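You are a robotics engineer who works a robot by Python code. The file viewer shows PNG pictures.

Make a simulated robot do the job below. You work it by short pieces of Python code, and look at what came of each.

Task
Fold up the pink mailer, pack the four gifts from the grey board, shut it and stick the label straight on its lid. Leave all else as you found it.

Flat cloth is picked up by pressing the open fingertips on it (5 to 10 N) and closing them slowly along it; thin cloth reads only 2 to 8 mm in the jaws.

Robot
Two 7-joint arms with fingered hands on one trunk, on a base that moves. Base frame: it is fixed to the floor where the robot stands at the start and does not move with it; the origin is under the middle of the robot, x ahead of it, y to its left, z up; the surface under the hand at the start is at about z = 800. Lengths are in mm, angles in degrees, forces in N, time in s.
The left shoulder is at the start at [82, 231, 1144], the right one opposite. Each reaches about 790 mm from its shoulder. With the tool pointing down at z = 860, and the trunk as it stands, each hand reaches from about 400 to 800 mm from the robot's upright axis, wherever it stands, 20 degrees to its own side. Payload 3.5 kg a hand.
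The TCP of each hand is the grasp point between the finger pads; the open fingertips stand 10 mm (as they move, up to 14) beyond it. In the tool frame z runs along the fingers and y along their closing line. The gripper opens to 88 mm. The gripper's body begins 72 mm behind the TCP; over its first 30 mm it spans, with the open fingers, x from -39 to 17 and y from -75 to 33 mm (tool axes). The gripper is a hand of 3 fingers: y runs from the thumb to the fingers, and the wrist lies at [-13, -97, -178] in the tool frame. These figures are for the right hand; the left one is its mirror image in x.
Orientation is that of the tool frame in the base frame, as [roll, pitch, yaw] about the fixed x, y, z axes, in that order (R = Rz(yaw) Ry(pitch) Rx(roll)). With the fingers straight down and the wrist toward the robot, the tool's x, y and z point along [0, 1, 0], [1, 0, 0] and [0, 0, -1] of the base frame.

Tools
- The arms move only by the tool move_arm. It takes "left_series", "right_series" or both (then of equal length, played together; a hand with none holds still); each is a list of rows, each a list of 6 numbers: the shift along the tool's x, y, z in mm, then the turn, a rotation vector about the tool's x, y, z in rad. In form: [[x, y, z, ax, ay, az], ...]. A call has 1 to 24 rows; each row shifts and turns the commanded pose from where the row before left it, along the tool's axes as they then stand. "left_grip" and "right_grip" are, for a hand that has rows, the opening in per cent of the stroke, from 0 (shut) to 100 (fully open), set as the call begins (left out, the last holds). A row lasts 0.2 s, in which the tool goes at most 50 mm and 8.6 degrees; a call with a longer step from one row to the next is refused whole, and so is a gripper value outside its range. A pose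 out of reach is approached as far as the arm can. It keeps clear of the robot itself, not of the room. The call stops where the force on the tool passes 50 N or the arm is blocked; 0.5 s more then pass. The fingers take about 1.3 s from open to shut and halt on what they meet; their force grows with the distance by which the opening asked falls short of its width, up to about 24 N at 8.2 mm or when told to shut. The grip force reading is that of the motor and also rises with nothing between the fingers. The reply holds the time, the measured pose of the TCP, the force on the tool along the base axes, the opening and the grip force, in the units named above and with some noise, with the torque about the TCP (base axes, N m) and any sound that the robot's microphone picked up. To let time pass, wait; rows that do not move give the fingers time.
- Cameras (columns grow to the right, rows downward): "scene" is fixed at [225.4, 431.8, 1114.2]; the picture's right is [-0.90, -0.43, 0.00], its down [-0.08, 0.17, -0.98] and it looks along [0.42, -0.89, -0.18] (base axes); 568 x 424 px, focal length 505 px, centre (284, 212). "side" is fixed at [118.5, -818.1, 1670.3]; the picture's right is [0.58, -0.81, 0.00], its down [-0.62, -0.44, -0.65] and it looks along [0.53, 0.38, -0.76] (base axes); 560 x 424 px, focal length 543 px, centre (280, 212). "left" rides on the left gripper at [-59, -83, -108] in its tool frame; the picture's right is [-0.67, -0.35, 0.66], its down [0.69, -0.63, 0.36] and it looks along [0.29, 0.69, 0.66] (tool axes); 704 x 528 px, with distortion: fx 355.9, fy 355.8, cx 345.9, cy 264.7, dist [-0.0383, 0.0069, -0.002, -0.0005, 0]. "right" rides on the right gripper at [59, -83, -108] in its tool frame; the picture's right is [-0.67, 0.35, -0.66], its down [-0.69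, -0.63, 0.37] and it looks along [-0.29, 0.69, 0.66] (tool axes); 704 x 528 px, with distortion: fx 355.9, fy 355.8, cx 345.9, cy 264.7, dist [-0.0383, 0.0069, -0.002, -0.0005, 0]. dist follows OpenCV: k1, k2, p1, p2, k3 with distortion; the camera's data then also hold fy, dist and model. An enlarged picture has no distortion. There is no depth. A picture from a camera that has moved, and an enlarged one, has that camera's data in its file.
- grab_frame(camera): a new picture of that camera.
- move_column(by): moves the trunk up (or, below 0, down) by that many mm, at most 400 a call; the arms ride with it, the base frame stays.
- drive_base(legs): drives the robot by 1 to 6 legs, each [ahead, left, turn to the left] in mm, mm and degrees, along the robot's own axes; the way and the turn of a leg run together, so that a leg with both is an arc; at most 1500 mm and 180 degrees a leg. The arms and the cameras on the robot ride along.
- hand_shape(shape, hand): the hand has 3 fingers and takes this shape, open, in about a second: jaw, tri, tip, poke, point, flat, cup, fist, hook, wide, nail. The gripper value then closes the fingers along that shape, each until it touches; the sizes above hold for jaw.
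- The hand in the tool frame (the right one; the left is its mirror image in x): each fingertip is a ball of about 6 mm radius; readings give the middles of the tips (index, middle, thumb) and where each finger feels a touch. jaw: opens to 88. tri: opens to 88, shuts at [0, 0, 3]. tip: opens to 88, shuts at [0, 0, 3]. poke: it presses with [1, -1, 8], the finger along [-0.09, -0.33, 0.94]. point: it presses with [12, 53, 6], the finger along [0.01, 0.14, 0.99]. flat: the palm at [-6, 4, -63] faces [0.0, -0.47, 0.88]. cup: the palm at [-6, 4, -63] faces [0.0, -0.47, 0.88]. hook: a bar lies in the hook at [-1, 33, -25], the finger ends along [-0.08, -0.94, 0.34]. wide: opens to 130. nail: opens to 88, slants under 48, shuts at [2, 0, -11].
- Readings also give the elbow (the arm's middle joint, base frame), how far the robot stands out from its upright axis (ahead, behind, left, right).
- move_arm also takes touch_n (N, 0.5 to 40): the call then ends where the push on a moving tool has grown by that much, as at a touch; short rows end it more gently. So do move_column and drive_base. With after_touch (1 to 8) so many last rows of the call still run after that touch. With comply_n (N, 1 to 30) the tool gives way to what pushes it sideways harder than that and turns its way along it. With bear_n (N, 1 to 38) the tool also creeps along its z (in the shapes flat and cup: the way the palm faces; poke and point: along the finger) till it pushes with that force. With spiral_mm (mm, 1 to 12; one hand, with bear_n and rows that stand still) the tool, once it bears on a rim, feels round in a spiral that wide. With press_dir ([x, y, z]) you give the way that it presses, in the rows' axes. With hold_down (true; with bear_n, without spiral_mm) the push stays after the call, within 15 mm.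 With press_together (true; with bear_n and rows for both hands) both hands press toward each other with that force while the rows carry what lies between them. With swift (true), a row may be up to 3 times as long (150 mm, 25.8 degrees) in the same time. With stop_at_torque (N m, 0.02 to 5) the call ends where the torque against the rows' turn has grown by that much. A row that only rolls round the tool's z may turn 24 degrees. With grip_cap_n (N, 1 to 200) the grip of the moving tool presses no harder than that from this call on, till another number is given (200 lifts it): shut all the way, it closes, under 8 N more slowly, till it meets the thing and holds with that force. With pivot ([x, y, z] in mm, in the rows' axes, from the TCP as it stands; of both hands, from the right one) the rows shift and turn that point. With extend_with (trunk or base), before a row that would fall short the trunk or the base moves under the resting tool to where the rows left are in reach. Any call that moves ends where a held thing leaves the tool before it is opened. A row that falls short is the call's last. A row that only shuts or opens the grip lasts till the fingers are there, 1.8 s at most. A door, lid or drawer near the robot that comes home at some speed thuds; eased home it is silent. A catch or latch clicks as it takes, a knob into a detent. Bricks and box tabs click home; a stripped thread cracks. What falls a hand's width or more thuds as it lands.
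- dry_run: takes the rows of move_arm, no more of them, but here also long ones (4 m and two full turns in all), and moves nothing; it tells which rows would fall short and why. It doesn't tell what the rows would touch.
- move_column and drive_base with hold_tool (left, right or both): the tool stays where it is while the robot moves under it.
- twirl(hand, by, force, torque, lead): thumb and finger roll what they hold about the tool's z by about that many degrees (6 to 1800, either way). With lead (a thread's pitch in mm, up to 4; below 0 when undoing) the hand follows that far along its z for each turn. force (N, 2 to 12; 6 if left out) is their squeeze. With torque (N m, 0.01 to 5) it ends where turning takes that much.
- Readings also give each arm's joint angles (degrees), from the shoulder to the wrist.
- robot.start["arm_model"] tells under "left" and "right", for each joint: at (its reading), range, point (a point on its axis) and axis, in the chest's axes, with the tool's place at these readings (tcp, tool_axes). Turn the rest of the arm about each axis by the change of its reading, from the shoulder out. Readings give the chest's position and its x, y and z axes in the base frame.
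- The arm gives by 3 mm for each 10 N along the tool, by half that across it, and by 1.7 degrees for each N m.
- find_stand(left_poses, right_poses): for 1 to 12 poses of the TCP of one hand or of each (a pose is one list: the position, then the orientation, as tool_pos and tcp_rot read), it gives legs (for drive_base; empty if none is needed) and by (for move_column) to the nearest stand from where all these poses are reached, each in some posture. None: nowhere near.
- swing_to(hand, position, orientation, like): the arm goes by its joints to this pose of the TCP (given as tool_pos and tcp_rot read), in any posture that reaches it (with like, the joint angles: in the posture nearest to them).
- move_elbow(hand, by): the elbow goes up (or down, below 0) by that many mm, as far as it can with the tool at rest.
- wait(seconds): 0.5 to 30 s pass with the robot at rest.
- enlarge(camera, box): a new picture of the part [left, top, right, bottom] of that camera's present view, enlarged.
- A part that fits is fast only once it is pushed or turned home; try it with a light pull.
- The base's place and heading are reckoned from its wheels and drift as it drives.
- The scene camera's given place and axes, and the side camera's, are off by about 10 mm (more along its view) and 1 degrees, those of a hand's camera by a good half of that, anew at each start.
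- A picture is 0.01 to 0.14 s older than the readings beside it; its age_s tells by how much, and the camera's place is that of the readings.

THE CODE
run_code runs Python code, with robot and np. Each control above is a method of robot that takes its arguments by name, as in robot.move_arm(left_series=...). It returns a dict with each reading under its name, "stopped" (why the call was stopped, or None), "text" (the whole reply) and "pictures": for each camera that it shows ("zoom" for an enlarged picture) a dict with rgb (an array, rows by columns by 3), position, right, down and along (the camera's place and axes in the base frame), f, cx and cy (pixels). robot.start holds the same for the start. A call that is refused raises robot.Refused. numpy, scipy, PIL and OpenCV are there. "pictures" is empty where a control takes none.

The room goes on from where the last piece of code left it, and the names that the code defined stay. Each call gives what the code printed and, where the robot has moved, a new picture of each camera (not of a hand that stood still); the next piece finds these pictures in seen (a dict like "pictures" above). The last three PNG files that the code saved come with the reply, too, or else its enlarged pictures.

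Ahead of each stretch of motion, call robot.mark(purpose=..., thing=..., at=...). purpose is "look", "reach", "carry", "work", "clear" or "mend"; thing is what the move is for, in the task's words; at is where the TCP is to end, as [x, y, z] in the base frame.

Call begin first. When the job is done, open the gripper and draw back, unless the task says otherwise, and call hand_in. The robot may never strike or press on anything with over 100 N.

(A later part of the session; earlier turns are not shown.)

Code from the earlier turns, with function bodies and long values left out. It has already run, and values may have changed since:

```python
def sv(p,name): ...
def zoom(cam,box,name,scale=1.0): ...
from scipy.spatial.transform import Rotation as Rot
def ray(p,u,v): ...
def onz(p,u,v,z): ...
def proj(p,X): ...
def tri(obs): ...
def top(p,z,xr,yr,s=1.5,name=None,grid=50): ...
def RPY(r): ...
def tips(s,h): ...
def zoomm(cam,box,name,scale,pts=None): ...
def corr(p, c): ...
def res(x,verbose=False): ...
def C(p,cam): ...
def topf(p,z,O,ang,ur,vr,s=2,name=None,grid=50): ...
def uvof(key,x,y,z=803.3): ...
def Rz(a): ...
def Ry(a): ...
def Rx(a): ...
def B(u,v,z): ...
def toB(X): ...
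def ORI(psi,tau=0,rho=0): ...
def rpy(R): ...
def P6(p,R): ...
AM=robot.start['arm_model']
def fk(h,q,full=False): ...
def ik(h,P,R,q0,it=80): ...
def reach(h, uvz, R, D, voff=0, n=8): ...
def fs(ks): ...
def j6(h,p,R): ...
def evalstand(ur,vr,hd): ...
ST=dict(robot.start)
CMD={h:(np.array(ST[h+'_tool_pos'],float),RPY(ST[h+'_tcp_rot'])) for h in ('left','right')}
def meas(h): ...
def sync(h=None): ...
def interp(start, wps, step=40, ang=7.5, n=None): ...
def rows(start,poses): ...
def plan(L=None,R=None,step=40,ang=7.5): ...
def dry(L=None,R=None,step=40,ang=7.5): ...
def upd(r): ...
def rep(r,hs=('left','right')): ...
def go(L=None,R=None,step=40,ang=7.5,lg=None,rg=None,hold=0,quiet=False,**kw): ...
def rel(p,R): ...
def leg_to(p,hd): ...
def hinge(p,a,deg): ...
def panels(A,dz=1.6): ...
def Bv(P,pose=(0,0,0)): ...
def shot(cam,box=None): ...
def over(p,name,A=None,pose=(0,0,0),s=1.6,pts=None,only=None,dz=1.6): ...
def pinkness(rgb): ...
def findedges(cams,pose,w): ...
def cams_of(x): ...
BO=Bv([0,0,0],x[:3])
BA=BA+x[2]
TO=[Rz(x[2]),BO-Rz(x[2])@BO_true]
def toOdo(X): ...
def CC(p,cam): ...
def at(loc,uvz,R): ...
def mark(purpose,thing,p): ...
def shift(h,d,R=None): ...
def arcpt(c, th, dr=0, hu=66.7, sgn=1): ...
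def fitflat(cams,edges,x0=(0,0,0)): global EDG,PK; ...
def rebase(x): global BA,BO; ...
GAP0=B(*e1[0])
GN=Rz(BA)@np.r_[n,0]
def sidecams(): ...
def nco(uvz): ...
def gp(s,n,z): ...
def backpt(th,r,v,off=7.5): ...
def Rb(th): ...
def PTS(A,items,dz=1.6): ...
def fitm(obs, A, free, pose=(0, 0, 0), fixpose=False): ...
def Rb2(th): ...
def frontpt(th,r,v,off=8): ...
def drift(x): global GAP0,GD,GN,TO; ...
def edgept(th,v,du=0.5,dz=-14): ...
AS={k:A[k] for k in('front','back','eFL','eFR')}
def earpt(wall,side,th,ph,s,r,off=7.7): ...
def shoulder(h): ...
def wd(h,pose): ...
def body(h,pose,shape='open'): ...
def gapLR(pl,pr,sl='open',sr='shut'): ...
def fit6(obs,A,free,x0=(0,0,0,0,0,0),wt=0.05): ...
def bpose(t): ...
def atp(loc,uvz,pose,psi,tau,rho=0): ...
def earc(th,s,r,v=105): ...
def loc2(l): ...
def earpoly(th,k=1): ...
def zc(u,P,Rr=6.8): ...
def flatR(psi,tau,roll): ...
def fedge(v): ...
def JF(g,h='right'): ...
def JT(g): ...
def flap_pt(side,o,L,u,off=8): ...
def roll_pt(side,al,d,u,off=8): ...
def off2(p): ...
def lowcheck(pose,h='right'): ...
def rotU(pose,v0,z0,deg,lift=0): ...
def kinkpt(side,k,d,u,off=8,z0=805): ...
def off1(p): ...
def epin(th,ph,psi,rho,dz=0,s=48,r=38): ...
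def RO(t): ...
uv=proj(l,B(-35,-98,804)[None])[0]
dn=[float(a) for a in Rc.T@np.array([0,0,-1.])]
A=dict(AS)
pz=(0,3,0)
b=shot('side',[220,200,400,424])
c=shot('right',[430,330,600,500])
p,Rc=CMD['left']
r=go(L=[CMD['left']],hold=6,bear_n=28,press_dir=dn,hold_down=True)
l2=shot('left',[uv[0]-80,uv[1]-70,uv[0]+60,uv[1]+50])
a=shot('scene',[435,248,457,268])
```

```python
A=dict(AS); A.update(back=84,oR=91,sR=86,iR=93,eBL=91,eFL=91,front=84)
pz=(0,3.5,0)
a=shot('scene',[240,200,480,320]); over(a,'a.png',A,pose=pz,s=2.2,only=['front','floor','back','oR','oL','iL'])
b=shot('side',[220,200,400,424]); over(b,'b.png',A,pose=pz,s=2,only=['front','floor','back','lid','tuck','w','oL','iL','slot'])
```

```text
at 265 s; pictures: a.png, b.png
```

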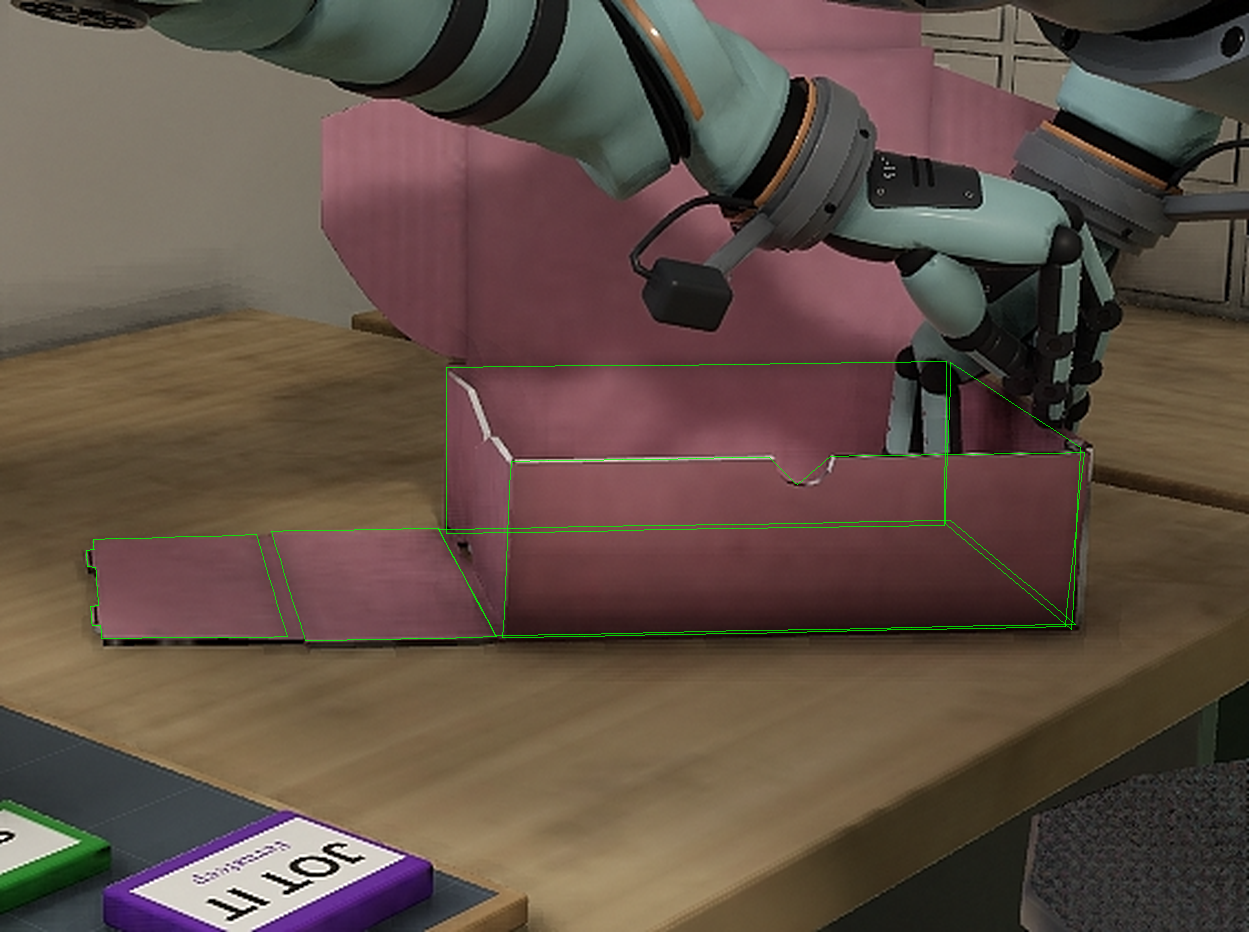

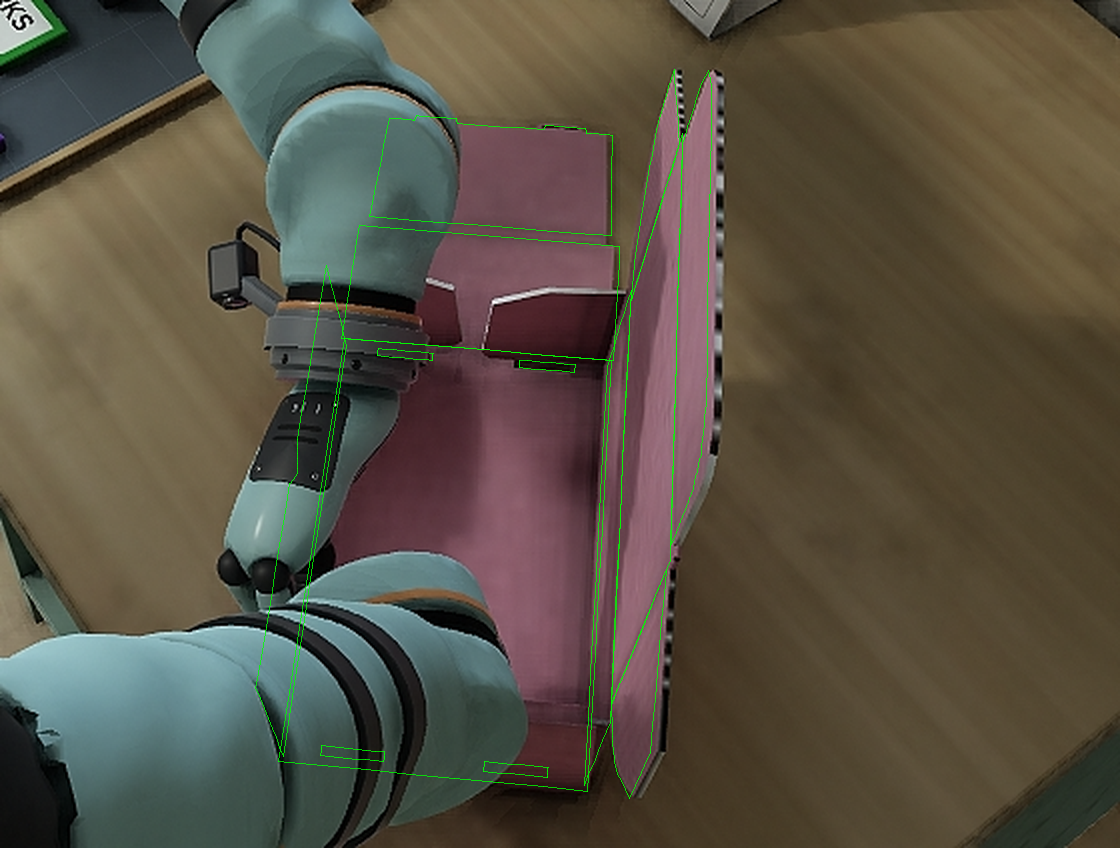

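```python
rebase([-1,3.5,0.5]); AS.update(A)
def benchframe():
    global NO,NA
    NA=-18.7+np.degrees(np.arctan2(TO[0][1,0],TO[0][0,0])); NO=toOdo([0,0,0.]); NO[2]=0
def toN(X): return (np.asarray(X,float)-NO)@Rz(NA)
def N(n,t,z=0): return NO+Rz(NA)@np.array([n,t,z],float)
benchframe(); print(NA,NO)
print('box',toN(BO),BA-NA,'pinch',toN(meas('right')[0]))
x,y,h=ST['robot x, y, heading']; print('base',toN([x,y,0]),h-NA)
print('shoulders',toN(shoulder('left')),toN(shoulder('right')))
print('gap',toN(GAP0),GN@Rz(NA))
G={'green':[(644,-81.5),(604.9,-201.4),(574.2,-191.4),(612.9,-71.5)],'orange':[(575.9,-71.8),(544,-131.1),(509.2,-112.5),(540.8,-52.6)],'purple':[(544.7,-164.7),(525.1,-229.5),(487.2,-217.9),(506.8,-153.1)],'blue':[(868.4,-174.6),(827.7,-303.1),(795.4,-292.8),(836.1,-164.3)],'label':[(801.5,-169.8),(775.2,-241.3),(668.5,-201),(695.3,-129.9)],'board':[(535,-13),(464,-230),(833,-350),(904,-133)],'instr':[(950,-100),(815,-500)],'edge':[(407.6,-290.8),(261.8,-734.6)]}
for k,v in G.items(): print(k,toN(toOdo([[a,b,0] for a,b in v]))[:,:2].round(0).tolist())
```

```text
-20.258160266753283 [ 3.9 -0.1  0. ]
box [ 638.7 -376.2    0. ] -40.81892955014109 pinch [ 568.7 -455.4  825.2]
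base [ 160.1 -128.     0. ] -26.141839733246716
shoulders [ 335.6   48.4 1144.2] [ 117.4 -369.3 1117.4]
gap [ 741.6 -611.3  799. ] [ 0. -1.  0.]
green [[636.0, 129.0], [638.0, 3.0], [605.0, 3.0], [603.0, 129.0]]
orange [[569.0, 117.0], [557.0, 50.0], [518.0, 57.0], [529.0, 124.0]]
purple [[569.0, 19.0], [571.0, -49.0], [531.0, -50.0], [529.0, 17.0]]
blue [[879.0, 113.0], [881.0, -22.0], [847.0, -22.0], [845.0, 112.0]]
label [[814.0, 96.0], [812.0, 20.0], [698.0, 24.0], [700.0, 100.0]]
board [[511.0, 159.0], [513.0, -69.0], [901.0, -64.0], [899.0, 164.0]]
instr [[932.0, 210.0], [932.0, -212.0]]
edge [[479.0, -145.0], [484.0, -612.0]]
at 265 s; pictures: none, as the robot has not moved
```

```python
x2=np.r_[toB(N(600,-420))[:2],-15-(BA-NA)]; print(x2)
def inpose(pose,x):
    p,R=pose; return (Bv(toB(p),x),Rz(x[2])@R)
print(toB(meas('right')[0]),toB(CMD['right'][0]))
JPr=np.array([0,-1.5,2.5])
RG=at(JPr,(-1,-105,842),ORI(90,10,-10))
RT=rotU(RG,-109.6,800,11,lift=-2)
Rm=inpose(rotU(RG,-109.6,800,2),x2*0.5); Rm=(0.5*(RG[0]+inpose(RG,x2)[0]),Rm[1])
Rc1=inpose(rotU(RG,-109.6,800,4),x2); Rc2=inpose(RT,x2)
dry(R=[RG,Rm,Rc1,Rc2]); print(wd('right',Rc2), toN(body('right',Rc2,'shut')[0]).round(0))
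def LO(t,ps=-90,ro=6): return ORI(ps,t,ro)
LS=inpose(at(JT(100),(-42,285,840),LO(54,-70,0)),x2)
LU=inpose(at(JT(100),(-20,218,836),LO(54,-70,0)),x2)
for P in (LS,LU): print(wd('left',P),toN(body('left',P,'open')[0][:4]).round(0).tolist())
pL,RLc=meas('left')
L1=(pL+[0,0,35],RLc); Lm=at(JT(100),(-110,120,935),ORI(-75,38,8))
dry(L=[L1,Lm,LS,LU])
```

```text
[ -0.7 -58.5  25.8]
[  -1.2 -105.7  825.2] [  -0.5 -104.9  827.7]
every row is in reach
right fingertips at the last pose, as now bent (base frame): [[357.0, -683.0, 841.0], [368.0, -691.0, 845.0], [349.0, -702.0, 835.0]]
517.7547131795986 [[ 466. -617.  903.]
 [ 512. -673.  974.]
 [ 531. -617.  939.]
 [ 551. -560.  920.]
 [ 559. -526.  906.]
 [ 547. -576.  881.]
 [ 570. -527.  840.]
 [ 568. -516.  874.]
 [ 558. -556.  858.]]
378.28503925681304 [[565.0, -31.0, 878.0], [631.0, 40.0, 908.0], [632.0, -28.0, 911.0], [634.0, -90.0, 928.0]]
391.82622808954994 [[569.0, -101.0, 874.0], [635.0, -31.0, 904.0], [636.0, -98.0, 907.0], [638.0, -160.0, 924.0]]
every row is in reach
left fingertips at the last pose, as now bent (base frame): [[520.0, -438.0, 865.0], [532.0, -446.0, 869.0], [526.0, -441.0, 869.0]]
at 268 s; pictures: scene, side
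```

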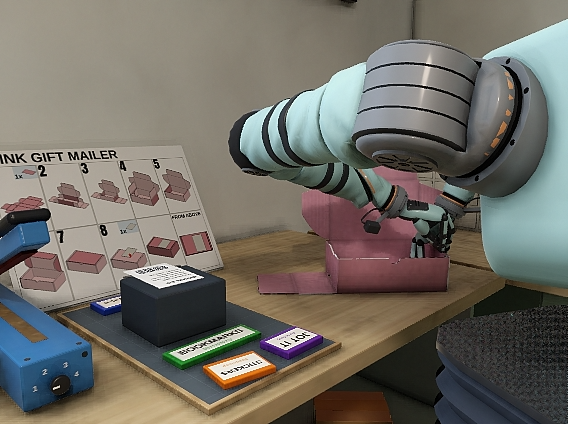

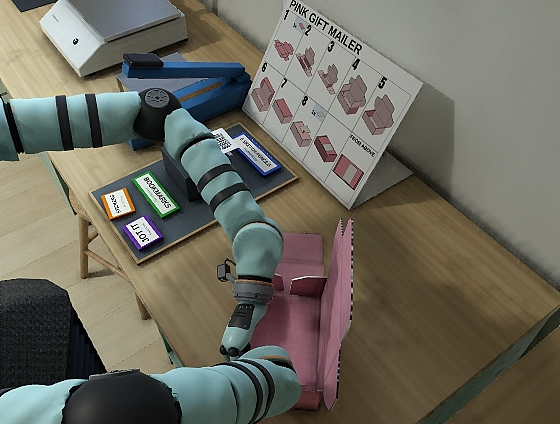

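```python
x2=np.r_[toB(N(600,-400))[:2],-15-(BA-NA)]
RG=at(JPr,(-1,-105,843),ORI(90,10,-10))
Rm=inpose(rotU(RG,-109.6,800,2),x2*0.5); Rm=(0.5*(RG[0]+inpose(RG,x2)[0]),Rm[1])
Rc1=inpose(rotU(RG,-109.6,800,4),x2); Rc2=inpose(rotU(RG,-109.6,800,11,lift=-2),x2)
LS=inpose(at(JT(100),(-55,272,842),LO(54,-58,0)),x2)
LU=inpose(at(JT(100),(-22,218,836),LO(54,-64,0)),x2)
for P in (LS,LU): print(wd('left',P),toN(body('left',P,'open')[0][:4]).round(0).tolist())
print(toN(body('right',Rc2,'shut')[0][:3]).round(0).tolist(), gapLR(meas('left'),RG,'shut','shut'),gapLR(meas('left'),meas('right'),'shut','shut'))
mark('reach','right side wall of the mailer',RG[0])
r=go(R=[RG],rg=18,grip_cap_n=200)
r=go(R=[RG],rg=0,hold=1)
```

```text
337.8219786382714 [[529.0, -37.0, 880.0], [579.0, 46.0, 910.0], [594.0, -20.0, 913.0], [609.0, -80.0, 930.0]]
373.1609906221 [[557.0, -89.0, 874.0], [615.0, -11.0, 904.0], [623.0, -78.0, 907.0], [632.0, -140.0, 924.0]]
[[466.0, -597.0, 904.0], [512.0, -653.0, 975.0], [531.0, -598.0, 940.0]] (6, (np.int64(7), np.int64(3))) (7, (np.int64(8), np.int64(3)))
t 269.1 stopped: None
right B [  -2.5 -105.9  843.3] cmdErr [-1.  -1.9 -2.4] 0.2 F [ 1.3 -0.  -0.4] w 15.9 ff 0.0 q [102, 62, -118, 107, -26, 3, 102]
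   tips [[-6.6, -92.4, 841.5], [8.0, -93.0, 844.0], [-1.3, -118.4, 839.3]] elbow [-106. -435. 1187.]
  >> left_touch: [[-8.2, -0.2, 6.5], -, -]
  >> right joints allow a turn about the tool's z of: [110.0, -170.0]
  >> stops so far: 1, the hardest at 56 N
t 270.6 stopped: None
right B [  -2.9 -106.   843. ] cmdErr [-1.4 -2.1 -2.7] 0.2 F [-0.6 -2.3  0.1] w 6.3 ff 24.0 q [102, 62, -118, 107, -26, 3, 102]
   tips [[-4.7, -97.7, 840.7], [6.9, -97.6, 843.5], [-2.6, -113.7, 839.4]] elbow [-106. -435. 1189.]
  >> left_touch: [[-8.3, -0.3, 5.4], -, -]
  >> right_touch: [[3.1, 4.6, 2.1], [-8.2, 5.0, 2.1], [-0.1, -4.7, 1.9]]
  >> right joints allow a turn about the tool's z of: [110.0, -170.0]
  >> stops so far: 1, the hardest at 56 N
at 271 s; pictures: scene, right, side
```

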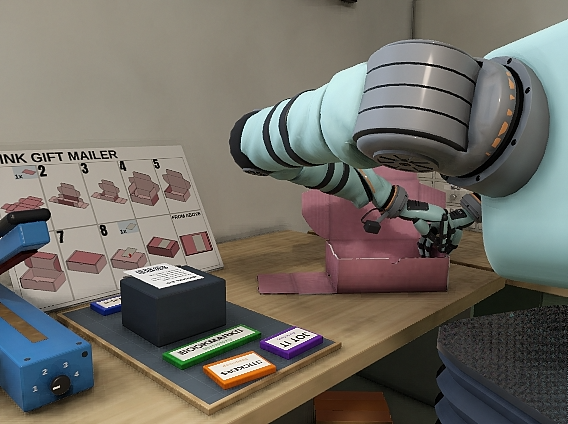

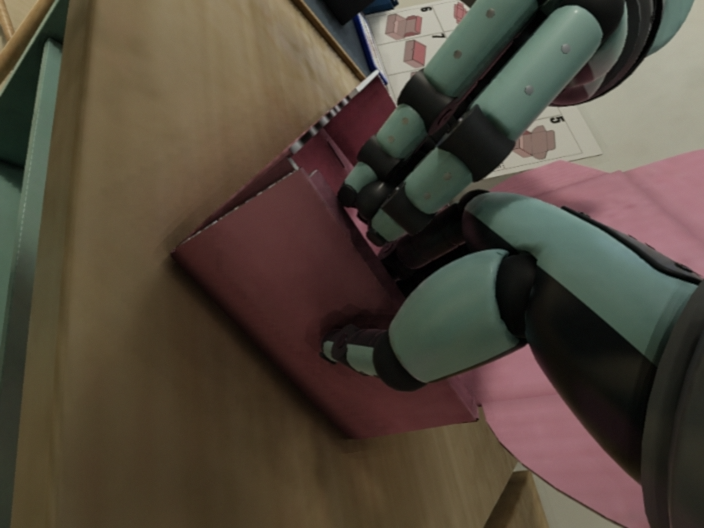

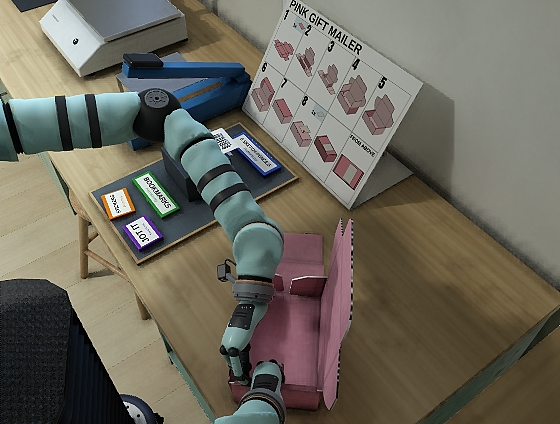

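```python
def run(pl,lg=None,rg=None,quiet=False,**kw):
    n=max(len(x) for x in pl.values())
    for h in pl: pl[h]=pl[h]+[pl[h][-1]]*(n-len(pl[h]))
    assert n<=24,n
    a={h+'_series':rows(CMD[h],x) for h,x in pl.items()}
    if kw.pop('dry',False):
        r=robot.dry_run(**a); print(n,r['text']); return r
    if lg is not None: a['left_grip']=lg
    if rg is not None: a['right_grip']=rg
    r=robot.move_arm(**a,**kw); upd(r)
    for h,x in pl.items(): CMD[h]=x[-1]
    if not quiet: rep(r,list(pl))
    if r['stopped'] or any(k in kw for k in('bear_n','comply_n')):
        for h in pl: sync(h)
    return r
sync('left'); pL,RLc=CMD['left']; CMD['left']=(pL-[0,0,8],RLc)
L1=(pL+Bv([-4,6,32])-Bv([0,0,0]),RLc)
Lm=inpose(at(JT(100),(-90,130,940),ORI(-85,38,10)),x2); Lm2=inpose(at(JT(100),(-72,258,895),ORI(-62,50,2)),x2)
pl={'left':interp(CMD['left'],[L1,Lm,Lm2,LS],32,6),'right':[CMD['right']]*2+interp(CMD['right'],[Rm,Rc1,Rc2],8,2.8)}
print(len(pl['left']),len(pl['right']))
d=run(dict(pl),dry=True)
if d['text'].startswith('every'):
    mark('carry','pink mailer',Rc2[0])
    r=run(pl,lg=100)
    rebase(x2)
    A=dict(AS)
    a=shot('scene',[220,170,480,340]); over(a,'a.png',A,s=2.2,only=['front','floor','back','oR','oL','iL'])
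    b=shot('side',[120,180,400,424]); over(b,'b.png',A,s=2,only=['front','floor','back','lid','tuck','w','oL','iL','slot'])
```

```text
18 15
18 every row is in reach
left fingertips at the last pose, as now bent (base frame): [[534.0, -356.0, 878.0], [549.0, -362.0, 882.0], [542.0, -359.0, 883.0]]
right fingertips at the last pose, as now bent (base frame): [[362.0, -666.0, 841.0], [372.0, -674.0, 843.0], [356.0, -681.0, 837.0]]
t 277.2 stopped: None
left B [-156.3  165.   881. ] cmdErr [ 1.9  2.2 -2.6] 0.3 F [ 0.4 -0.2 -0.6] w 86.0 ff 0.0 q [39, 84, -73, 125, -89, -43, 172]
   tips [[-132.9, 144.2, 919.8], [-124.6, 155.0, 919.2], [-180.4, 180.0, 839.9]] elbow [-502.  427. 1080.]
right B [  34.  -147.4  842.8] cmdErr [-0.1 -1.9 -1.1] 0.3 F [0.8 1.4 3.8] w 4.8 ff 24.1 q [80, 62, -92, 78, -31, 60, 51]
   tips [[24.8, -142.6, 841.9], [39.8, -136.4, 844.7], [38.6, -152.8, 838.2]] elbow [-114. -459. 1109.]
  >> right_touch: [[6.1, 5.0, 2.0], [-10.2, 5.6, 2.8], [0.3, -4.6, 3.0]]
  >> left joints allow a turn about the tool's z of: [0.0, -80.0]
  >> right joints allow a turn about the tool's z of: [160.0, -240.0]
  >> stops so far: 1, the hardest at 56 N
at 277 s; pictures: scene, right, left, side, a.png, b.png
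```

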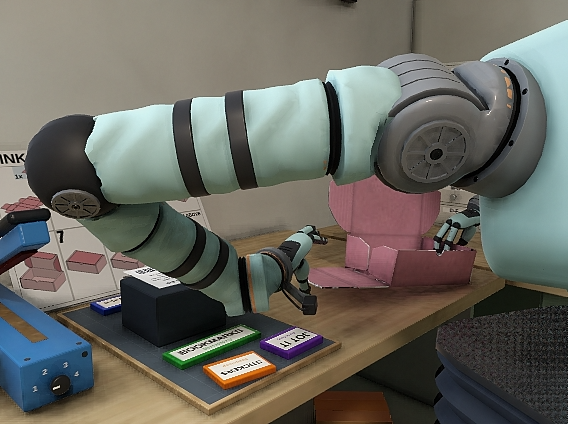

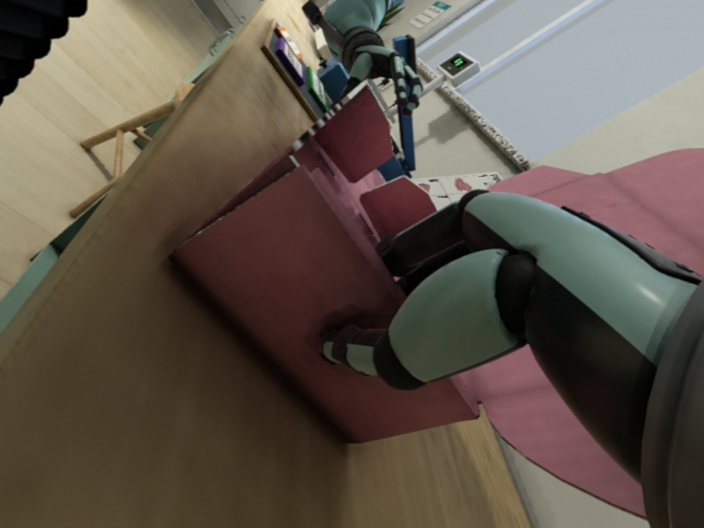

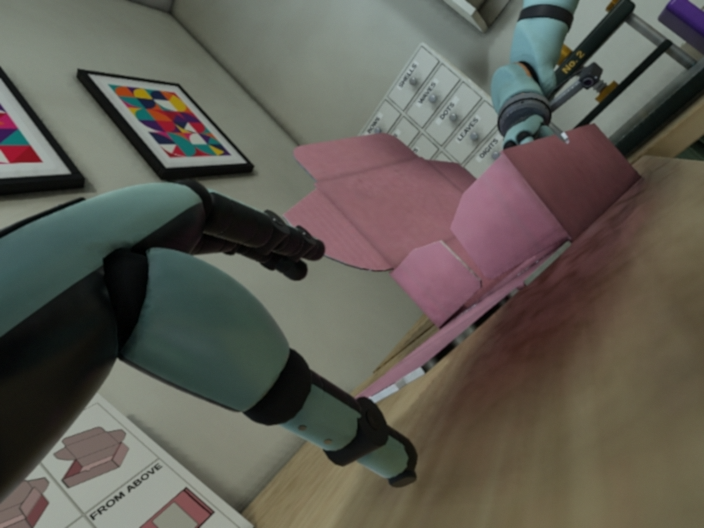

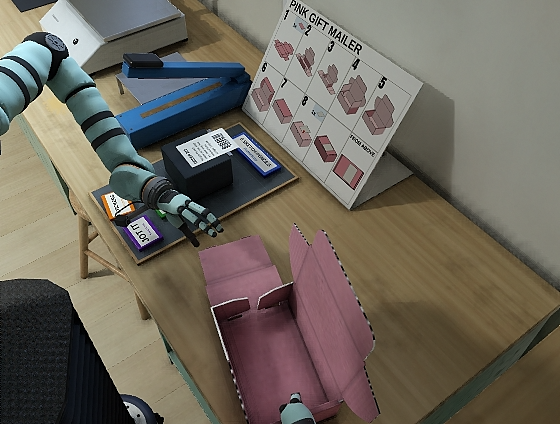

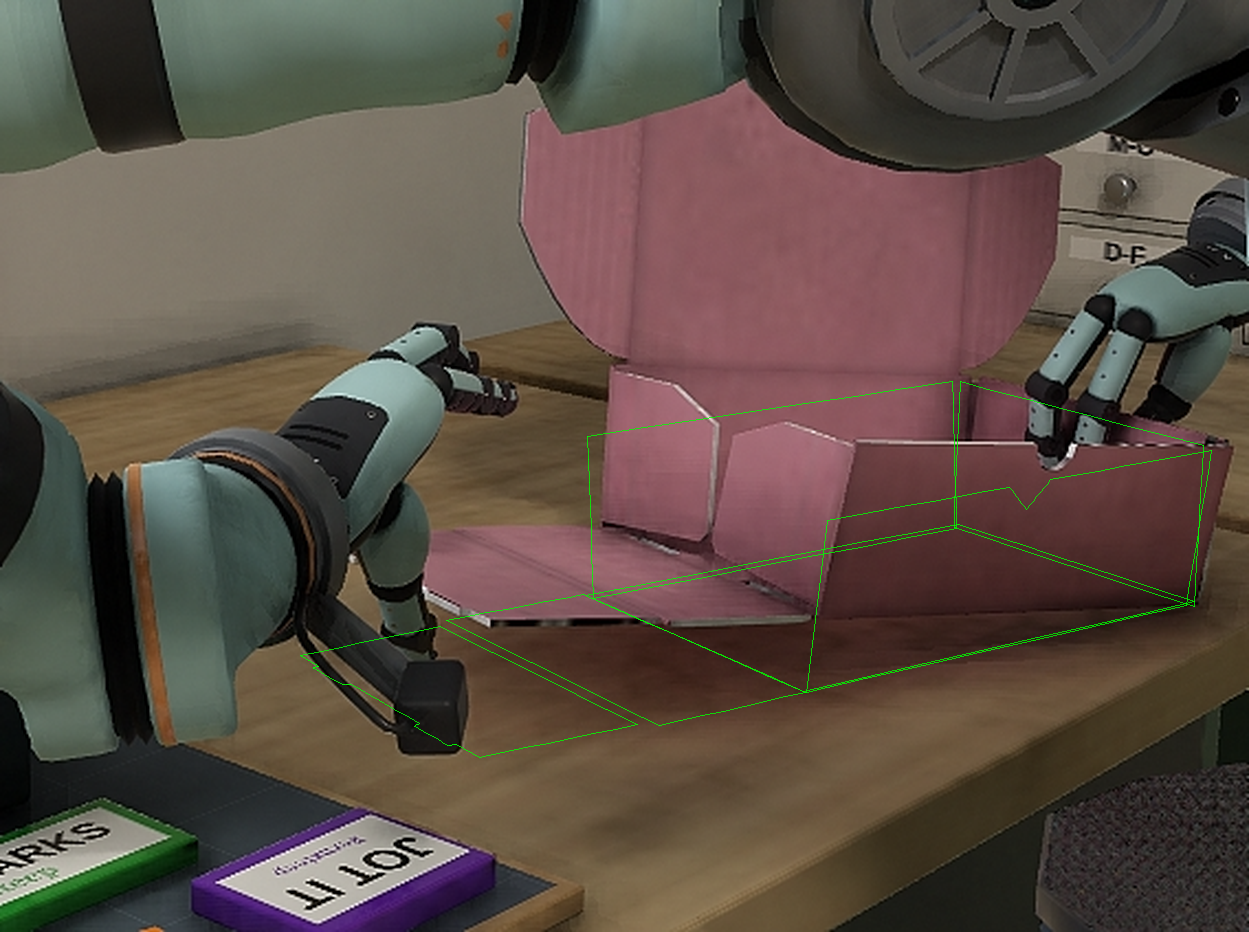

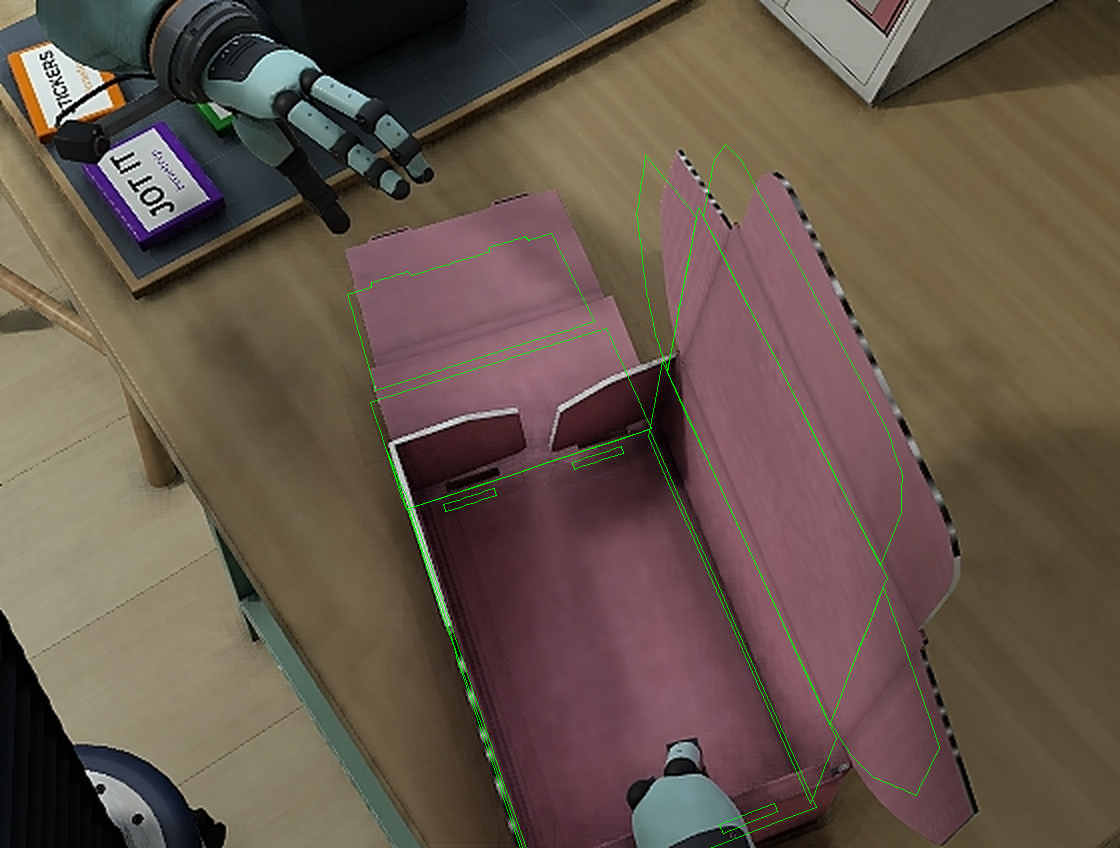

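```python
l=shot('left')
obs=[(a,2.2,[(('front',-135.3,105,-1),(856,441)),(('front',-66.7,105,-1),(816,619)),(('oR',-68,-177.3,-1),(1229,441)),(('oR',-68,-108,-1),(1196,606)),(('back',135.5,105,0),(612,367)),(('iL',-60.7,250.5,1),(491,620)),(('oL',-68,177.3,1),(668,620))]),
(b,2,[(('iL',-60.7,250.5),(346,248)),(('iL',60.7,250.5),(557,190)),(('oL',68,177.3),(611,296)),(('front',-135.3,105,-1),(390,441)),(('back',135.5,105,0),(675,354)),(('floor',-49.1,103.7),(445,483)),(('floor',-21.6,103.7),(497,467))]),
(l,1,[(('front',-135.3,105,-1),(503,151)),(('front',-66.7,105,-1),(571,239)),(('front',-135.3,-105,-1),(596,124)),(('front',-66.7,-105,-1),(641,176))])]
x,A=fit6(obs,A,['front','back','oL'],x0=np.array([0,0,0,9,0,17.]),wt=0.005)
def X6(x,P):
    P=np.asarray(P,float)-[0,0,800]; M=Rz(x[2])@Ry(x[4])@Rx(x[3]); return P@M.T+[x[0],x[1],800+x[5]]
print(X6(x,PTS(A,[('iL',-60.7,250.5,-1),('iL',60.7,250.5,-1),('iL',0,183.6,-1),('floor',-67,-108,-1),('floor',67,-108,-1)])).round(1))
print(toB(tips(ST,'left')))
```

```text
pose [1.6, -3.01, -0.3, 7.71, 0.38, 14.2] {'front': 84.8, 'back': 86.5, 'oL': -0.2} res [0.4, 1.0, 2.1, 2.0, 0.7, 0.7, 0.2, 0.8, 0.4, 1.5, 0.3, 1.0, 0.5, 0.5, 0.6, 3.0, 1.3, 2.1]
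[[ -57.6  245.6  847.8]
 [  63.8  245.   846.9]
 [   2.7  178.9  838.6]
 [ -66.1 -109.7  800.3]
 [  67.9 -110.4  799.4]]
[[-25.6 220.7 919.8]
 [-13.4 226.9 919.2]
 [-52.8 273.6 839.9]]
at 277 s; pictures: none, as the robot has not moved
```

```python
rebase([2.5,-2,-0.3]); AS.update(front=84.5,back=85.5)
LU=at(JT(100),(-20,216,822),LO(54,-66,0))
LUa=at(JT(100),(-40,250,824),LO(54,-62,0))
seq=[LUa,LU]+[at(JT(100),flap_pt(1,o,108,u),LO(55,ps,ro)) for o,u,ps,ro in ((30,-18,-70,2),(50,-14,-78,4),(70,-8,-85,6),(90,-3,-90,6))]
seq+=[at(JT(100),roll_pt(1,al,32,-2),LO(55)) for al in (45,100)]
seq+=[at(JT(100),flap_pt(1,86,54,-2),LO(56)),at(JT(60),(-1.5,114,849),LO(11)),at(JT(10),(-1.5,115.5,830),LO(-12))]
for k in (2,4,6,9,10,11):
    print(k,end=' '); dry(L=seq[:k],step=200,ang=60)
Cx=np.array(ST['chest axes']); Cp=np.array(ST['chest position'])
def iks(h,pose,q0):
    q,e=ik(h,Cx@(pose[0]-Cp),Cx@pose[1],q0); return q,e
q=np.array(ST['left_joint angles'])
for P in seq:
    q,e=iks('left',P,q); print(q.round(0),round(e,1),wd('left',P).round(0))
```

```text
2 left hand would fall short: row 1, 2 (row 1: joint 7 at its end (1 is at the shoulder); short by 31.0 mm and 4.0 degrees; another posture of the arm reaches the last pose; with extend_with the robot looks for a place from which the rows are in reach)
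left fingertips at the last pose, as now bent (base frame): [[523.0, -454.0, 899.0], [537.0, -459.0, 899.0], [540.0, -397.0, 820.0]]
4 left hand would fall short: row 1, 2, 4 (row 1: joint 7 at its end (1 is at the shoulder); short by 31.0 mm and 4.0 degrees; another posture of the arm reaches the last pose; with extend_with the robot looks for a place from which the rows are in reach)
left fingertips at the last pose, as now bent (base frame): [[498.0, -478.0, 958.0], [511.0, -485.0, 958.0], [526.0, -427.0, 877.0]]
6 left hand would fall short: row 1, 2, 4, 5, 6 (row 1: joint 7 at its end (1 is at the shoulder); short by 31.0 mm and 4.0 degrees; another posture of the arm reaches the last pose; with extend_with the robot looks for a place from which the rows are in reach)
left fingertips at the last pose, as now bent (base frame): [[458.0, -532.0, 988.0], [469.0, -542.0, 989.0], [496.0, -488.0, 908.0]]
9 left hand would fall short: row 1, 2, 3, 4, 5, 6, 7, 8, 9 (row 1: joint 7 at its end (1 is at the shoulder); short by 31.0 mm and 4.0 degrees; another posture of the arm reaches the last pose; with extend_with the robot looks for a place from which the rows are in reach)
left fingertips at the last pose, as now bent (base frame): [[462.0, -529.0, 934.0], [473.0, -538.0, 935.0], [499.0, -486.0, 853.0]]
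10 left hand would fall short: row 1, 2, 3, 4, 5, 6, 7, 8, 9, 10 (row 1: joint 7 at its end (1 is at the shoulder); short by 31.0 mm and 4.0 degrees; another posture of the arm reaches the last pose; with extend_with the robot looks for a place from which the rows are in reach)
left fingertips at the last pose, as now bent (base frame): [[445.0, -554.0, 862.0], [456.0, -563.0, 861.0], [506.0, -478.0, 844.0]]
11 left hand would fall short: row 1, 2, 3, 4, 5, 6, 7, 8, 9, 10 (row 1: joint 7 at its end (1 is at the shoulder); short by 31.0 mm and 4.0 degrees; another posture of the arm reaches the last pose; with extend_with the robot looks for a place from which the rows are in reach)
left fingertips at the last pose, as now bent (base frame): [[459.0, -536.0, 814.0], [470.0, -545.0, 814.0], [519.0, -460.0, 836.0]]
[ 53.  78. -86. 118. -91. -45. 170.] 25.0 368.0
[ 64.  72. -95. 112. -90. -46. 170.] 38.6 390.0
[ 69.  73. -97. 114. -90. -45. 170.] 42.5 380.0
[  85.   71. -109.  114.  -90.  -48.  170.] 68.2 381.0
[  94.   66. -115.  111.  -90.  -50.  170.] 87.6 391.0
[ 100.   59. -118.  106.  -90.  -53.  170.] 109.3 410.0
[  96.   56. -113.  103.  -90.  -49.  170.] 99.6 420.0
[  92.   51. -111.   99.  -90.  -49.  170.] 92.8 436.0
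[  93.   54. -119.   99.  -90.  -59.  170.] 109.7 437.0
[  97.   52. -103.  102.  -78.   14.  152.] 0.1 419.0
[ 110.   40. -117.   97.  -83.   29.  160.] 0.2 437.0
at 277 s; pictures: scene, side
```

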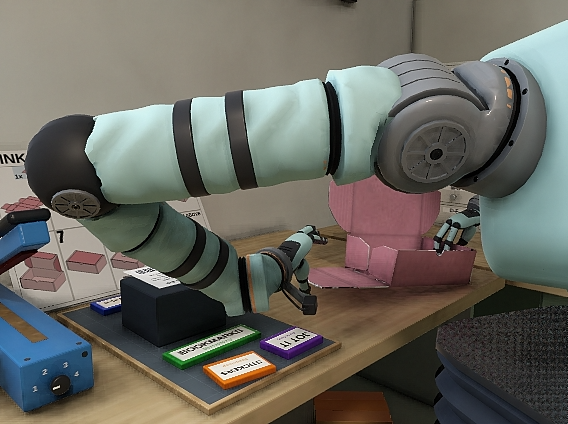

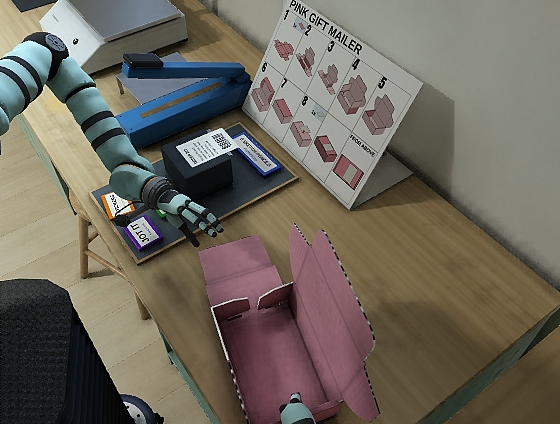

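```python
def toW(P): return Cp+np.asarray(P)@Cx
def selfmotion(h,pose,q0,sgn,n=40,dq=4):
    q=np.array(q0,float); out=[]; prev=None
    P=Cx@(pose[0]-Cp); R=Cx@pose[1]
    for k in range(n):
        p,Rt,pts,axs=fk(h,q,True); J=np.r_[np.cross(axs,p-pts).T,200*axs.T]
        nv=np.linalg.svd(J)[2][-1]
        if prev is None: nv=nv*np.sign(nv[6])*sgn
        elif nv@prev<0: nv=-nv
        prev=nv; q,e=ik(h,P,R,q+nv*dq)
        out.append((q.copy(),e,toW(fk(h,q,True)[2][3])))
    return out
q0=np.array(ST['left_joint angles']); 
p,Rt,pts,axs=fk('left',q0,True); print(toW(p),meas('left')[0],toN(toW(pts)).round(0))
for q,e,el in selfmotion('left',meas('left'),q0,-1,n=45,dq=6)[::2]: print(q.round(0),round(e,1),toN(el).round(0))
```

```text
[ 541.  -353.4  881.2] [ 541.7 -357.5  881. ] [[ 293.    7. 1115.]
 [ 333.   60. 1117.]
 [ 391.  130. 1112.]
 [ 540.  278. 1078.]
 [ 568.  212. 1014.]
 [ 579.   50.  907.]
 [ 595.   -2.  908.]]
[ 36.  83. -69. 124. -90. -40. 170.] 5.0 [ 537.  279. 1071.]
[ 33.  82. -65. 124. -92. -38. 170.] 5.3 [ 532.  282. 1064.]
[ 32.  82. -63. 124. -93. -37. 170.] 5.5 [ 530.  283. 1062.]
[ 31.  82. -63. 124. -93. -37. 170.] 5.5 [ 529.  284. 1061.]
[ 31.  82. -63. 124. -93. -37. 170.] 5.5 [ 529.  284. 1061.]
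[ 31.  82. -63. 124. -93. -37. 170.] 5.5 [ 529.  284. 1061.]
[ 31.  82. -63. 124. -93. -37. 170.] 5.5 [ 529.  284. 1061.]
[ 31.  82. -63. 124. -93. -37. 170.] 5.5 [ 529.  284. 1061.]
[ 31.  82. -63. 124. -93. -37. 170.] 5.5 [ 529.  284. 1061.]
[ 31.  82. -63. 124. -93. -37. 170.] 5.5 [ 529.  284. 1061.]
[ 31.  82. -63. 124. -93. -37. 170.] 5.5 [ 529.  284. 1061.]
[ 31.  82. -63. 124. -93. -37. 170.] 5.5 [ 529.  284. 1061.]
[ 31.  82. -63. 124. -93. -37. 170.] 5.5 [ 529.  284. 1061.]
[ 31.  82. -63. 124. -93. -37. 170.] 5.5 [ 529.  284. 1061.]
[ 31.  82. -63. 124. -93. -37. 170.] 5.5 [ 529.  284. 1061.]
[ 31.  82. -63. 124. -93. -37. 170.] 5.5 [ 529.  284. 1061.]
[ 31.  82. -63. 124. -93. -37. 170.] 5.5 [ 529.  284. 1061.]
[ 31.  82. -63. 124. -93. -37. 170.] 5.5 [ 529.  284. 1061.]
[ 31.  82. -63. 124. -93. -37. 170.] 5.5 [ 529.  284. 1061.]
[ 31.  82. -63. 124. -93. -37. 170.] 5.5 [ 529.  284. 1061.]
[ 31.  82. -63. 124. -93. -37. 170.] 5.5 [ 529.  284. 1061.]
[ 31.  82. -63. 124. -93. -37. 170.] 5.5 [ 529.  284. 1061.]
[ 31.  82. -63. 124. -93. -37. 170.] 5.5 [ 529.  284. 1061.]
at 277 s; pictures: none, as the robot has not moved
```

```python
rng=np.random.default_rng(0)
def allsol(h,pose,n=150):
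    rg=np.array(AM[h]['range']); S=[]
    for k in range(n):
        q,e=iks(h,pose,rg[:,0]+rng.random(7)*(rg[:,1]-rg[:,0]))
        if e<0.5 and all(np.abs(q-s).max()>12 for s in S): S.append(q)
    S=sorted(S,key=lambda q:(q[4]>0,q[5]>0,toW(fk(h,q,True)[2][3])[2]))
    for q in S: print('  ',q.round(0),toN(toW(fk(h,q,True)[2][3])).round(0))
    return S
print('now'); S0=allsol('left',meas('left'))
print('roll'); S1=allsol('left',seq[8])
```

```text
now
   [   3.   63.  -23.  123. -162.  -12. -142.] [449. 296. 963.]
   [   5.   65.  -26.  123. -146.  -13. -157.] [459. 298. 974.]
   [   8.   69.  -31.  123. -129.  -17. -170.] [471. 299. 989.]
   [   6.   -9.   27.  123. -129.   92.   87.] [309.  32. 815.]
   [  14.  -21.   41.  123. -145.  112.   75.] [317. -36. 830.]
   [  -3.   21.    6.  122. -100.   52.  104.] [338. 181. 836.]
   [ -3.  41.  -6. 122. -76.  27. 103.] [384. 255. 886.]
   [ -1.  50. -12. 123. -56.  18.  92.] [409. 277. 915.]
   [  1.  56. -18. 123. -28.  13.  69.] [429. 288. 939.]
   [  2.  61. -22. 123.  -1.  12.  44.] [443. 294. 955.]
   [  14.  -21.   41.  123.  108. -112.  -32.] [317. -36. 830.]
   [ -3.  22.   5. 122. 107. -50. -49.] [340. 188. 838.]
   [ -2.  48. -11. 122. 129. -20. -75.] [404. 273. 909.]
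   [   1.   57.  -18.  123.  162.  -13. -108.] [431. 289. 941.]
   [  4.  64. -25. 123.  22.  13.  22.] [455. 297. 970.]
   [  7.  67. -29. 123.  37.  15.   8.] [465. 299. 983.]
   [ 15.  75. -41. 124.  59.  24. -15.] [ 495.  297. 1018.]
   [ 33.  82. -65. 124.  68.  38. -28.] [ 532.  282. 1064.]
   [ 46.  84. -82. 124.  70.  46. -32.] [ 551.  268. 1087.]
   [ 57.  84. -95. 125.  71.  52. -35.] [ 564.  256. 1103.]
   [  68.   83. -107.  124.   71.   58.  -37.] [ 577.  242. 1118.]
   [  77.   81. -120.  124.   71.   64.  -39.] [ 589.  225. 1132.]
   [  96.   71. -145.  123.   71.   83.  -45.] [ 618.  167. 1165.]
roll
   [  53.   54.  -62.   98. -162.  -31. -123.] [595. 150. 994.]
   [  63.   57.  -77.   98. -137.  -35. -141.] [ 614.  141. 1033.]
   [  73.   58.  -92.   98. -118.  -42. -151.] [ 628.  125. 1068.]
   [  88.   55. -114.   98.  -96.  -56. -157.] [ 640.   88. 1117.]
   [  98.   50. -128.   98.  -83.  -68. -157.] [ 642.   54. 1147.]
   [ 107.   41. -145.   97.  -65.  -85. -153.] [ 635.   -2. 1178.]
   [  27.    2.    5.   97. -118.   86.   84.] [430.  16. 834.]
   [  27.   12.   -4.   97. -105.   73.   89.] [453.  53. 839.]
   [  33.  -18.   28.   97. -149.  115.   67.] [394. -76. 854.]
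   [ 30.  29. -20.  97. -79.  52.  89.] [502. 112. 872.]
   [ 35.  39. -33.  97. -56.  40.  82.] [538. 138. 909.]
   [ 40.  45. -42.  97. -39.  34.  72.] [558. 148. 935.]
   [ 48.  51. -55.  98. -13.  31.  53.] [583. 152. 972.]
   [ 27.  -3.  11.  97. 110. -93. -43.] [418.  -9. 835.]
   [ 27.  15.  -7.  97. 118. -70. -52.] [461.  65. 843.]
   [  35.  -21.   32.   97.  107. -120.  -36.] [391. -91. 862.]
   [ 29.  27. -18.  97. 126. -54. -61.] [496. 106. 867.]
   [ 41.  46. -44.  97. 162. -33. -94.] [563. 149. 941.]
   [ 52.  54. -62.  98.   1.  31.  42.] [594. 151. 992.]
   [ 62.  57. -76.  98.  23.  34.  23.] [ 612.  142. 1029.]
   [  79.   58. -100.   98.   46.   47.    1.] [ 633.  113. 1086.]
   [  88.   55. -113.   98.   53.   55.   -7.] [ 640.   90. 1115.]
   [ 102.   47. -134.   98.   62.   74.  -17.] [ 641.   35. 1160.]
at 277 s; pictures: none, as the robot has not moved
```

```python
def poseq(h,q):
    p,R=fk(h,q); return (toW(p),Cx.T@R)
def swingcheck(h,qa,qb,n=12):
    out=[]
    for s in np.linspace(0,1,n+1):
        P=poseq(h,qa+(qb-qa)*s); a_,ra=body(h,P,'open'); out.append(np.c_[toB(a_),ra])
    return np.array(out)
q0=np.array(ST['left_joint angles'])
for nm,T in (('same',meas('left')),('up30',(meas('left')[0]+[0,0,30],meas('left')[1]))):
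    for ql in ([-1,50,-12,123,-56,18,92],[1,56,-18,123,-28,13,69],[2,61,-22,123,-1,12,44],[7,67,-29,123,37,15,8],[15,75,-41,124,59,24,-15]):
        qb,e=iks('left',T,ql); o=swingcheck('left',q0,qb)
        print(nm,qb.round(0),'thumb min/max',o[:,8,:3].min(0).round(0),o[:,8,:3].max(0).round(0),'fing',o[:,6,:3].min(0).round(0),o[:,6,:3].max(0).round(0),'cam z',o[:,0,2].min().round(0),'wrist z',o[:,1,2].min().round(0))
```

```text
same [ -1.  50. -12. 123. -56.  18.  92.] thumb min/max [-59. 243. 818.] [-53. 278. 839.] fing [-28. 188. 890.] [-17. 229. 919.] cam z 867.0 wrist z 903.0
same [  1.  56. -18. 123. -28.  13.  69.] thumb min/max [-59. 262. 804.] [-47. 278. 839.] fing [-28. 203. 871.] [ -7. 229. 919.] cam z 861.0 wrist z 903.0
same [  2.  61. -22. 123.  -1.  12.  44.] thumb min/max [-64. 270. 791.] [-44. 283. 839.] fing [-28. 210. 852.] [ -2. 229. 919.] cam z 855.0 wrist z 903.0
same [  7.  67. -29. 123.  37.  15.   8.] thumb min/max [-81. 272. 773.] [-43. 305. 839.] fing [-42. 211. 823.] [  2. 241. 919.] cam z 847.0 wrist z 904.0
same [ 15.  75. -41. 124.  59.  24. -15.] thumb min/max [-101.  271.  761.] [-45. 321. 839.] fing [-67. 209. 802.] [ -1. 252. 919.] cam z 844.0 wrist z 905.0
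up30 [  0.  56. -12. 127. -55.  13.  99.] thumb min/max [-59. 247. 832.] [-52. 278. 869.] fing [-28. 194. 907.] [-15. 229. 949.] cam z 875.0 wrist z 907.0
up30 [  2.  61. -16. 127. -25.   9.  73.] thumb min/max [-59. 264. 821.] [-46. 278. 869.] fing [-28. 208. 891.] [ -6. 229. 949.] cam z 872.0 wrist z 907.0
up30 [  3.  64. -19. 127.   2.   8.  47.] thumb min/max [-61. 271. 809.] [-43. 282. 869.] fing [-28. 212. 872.] [  1. 229. 949.] cam z 868.0 wrist z 907.0
up30 [  6.  69. -24. 127.  41.  11.  10.] thumb min/max [-75. 272. 791.] [-41. 302. 869.] fing [-37. 212. 843.] [  5. 241. 949.] cam z 860.0 wrist z 907.0
up30 [ 13.  77. -36. 128.  66.  21. -17.] thumb min/max [-96. 272. 777.] [-43. 320. 869.] fing [-61. 210. 820.] [  1. 252. 949.] cam z 855.0 wrist z 907.0
at 277 s; pictures: none, as the robot has not moved
```

```python
pT,RT_=meas('left'); pT=pT+Bv([0,4,32])-Bv([0,0,0])
qb,e=iks('left',(pT,RT_),[2,61,-16,127,-25,9,73]); o=swingcheck('left',q0,qb); print(qb.round(0),e,o[:,8,:3].round(0).tolist())
def rpy(R): return [float(a) for a in Rot.from_matrix(R).as_euler('xyz',degrees=True)]
print(rpy(RT_),ST['left_tcp_rot'])
mark('reach','left side flap of the mailer',pT)
r=robot.swing_to(hand='left',position=[float(a) for a in pT],orientation=rpy(RT_),like=[float(a) for a in qb]); upd(r)
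CMD['left']=(pT,RT_); rep(r)
for k in (2,4,6,9,10,11):
    print(k,end=' '); dry(L=seq[:k],step=200,ang=60)
```

```text
[  1.  62. -15. 127. -25.   9.  73.] 0.08672182091312433 [[-59.0, 278.0, 839.0], [-52.0, 275.0, 834.0], [-48.0, 273.0, 829.0], [-46.0, 272.0, 826.0], [-46.0, 270.0, 823.0], [-47.0, 269.0, 822.0], [-49.0, 268.0, 822.0], [-51.0, 267.0, 825.0], [-54.0, 267.0, 830.0], [-56.0, 267.0, 837.0], [-57.0, 269.0, 846.0], [-57.0, 273.0, 858.0], [-56.0, 279.0, 871.0]]
[126.0, 1.2722218725854067e-14, -3.0000000000000044] [126.0, 0.0, -3.0]
t 279.1 stopped: None
left B [-41.5 255.1 913.3] cmdErr [-0.  -0.3  0.3] 0.2 F [ 0.7  0.  -0.2] w 86.0 ff 0.1 q [0, 62, -15, 127, -22, 10, 70]
   tips [[-29.2, 226.3, 952.1], [-17.0, 232.5, 951.4], [-56.9, 278.9, 872.2]] elbow [-344.  632.  965.]
right B [  -4.2 -112.2  842.7] cmdErr [-0.9 -1.4 -1.2] 0.3 F [-0.5 -0.3  4.1] w 5.4 ff 23.7 q [80, 62, -92, 78, -31, 60, 50]
   tips [[-9.1, -103.3, 842.0], [2.8, -103.4, 844.5], [-4.1, -119.5, 838.1]] elbow [-272. -330. 1107.]
  >> right_touch: [[5.7, 5.1, 1.4], [-6.4, 4.6, 1.4], [-0.1, -4.9, 2.5]]
  >> stops so far: 1, the hardest at 56 N
2 every row is in reach
left fingertips at the last pose, as now bent (base frame): [[522.0, -455.0, 902.0], [535.0, -460.0, 902.0], [539.0, -398.0, 823.0]]
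4 every row is in reach
left fingertips at the last pose, as now bent (base frame): [[497.0, -479.0, 960.0], [510.0, -486.0, 960.0], [525.0, -428.0, 880.0]]
6 every row is in reach
left fingertips at the last pose, as now bent (base frame): [[457.0, -534.0, 991.0], [468.0, -543.0, 991.0], [495.0, -489.0, 910.0]]
9 every row is in reach
left fingertips at the last pose, as now bent (base frame): [[461.0, -530.0, 937.0], [472.0, -539.0, 937.0], [498.0, -487.0, 856.0]]
10 every row is in reach
left fingertips at the last pose, as now bent (base frame): [[444.0, -555.0, 864.0], [454.0, -564.0, 864.0], [504.0, -479.0, 847.0]]
11 every row is in reach
left fingertips at the last pose, as now bent (base frame): [[457.0, -536.0, 817.0], [468.0, -545.0, 816.0], [517.0, -461.0, 839.0]]
at 279 s; pictures: scene, left, side
```

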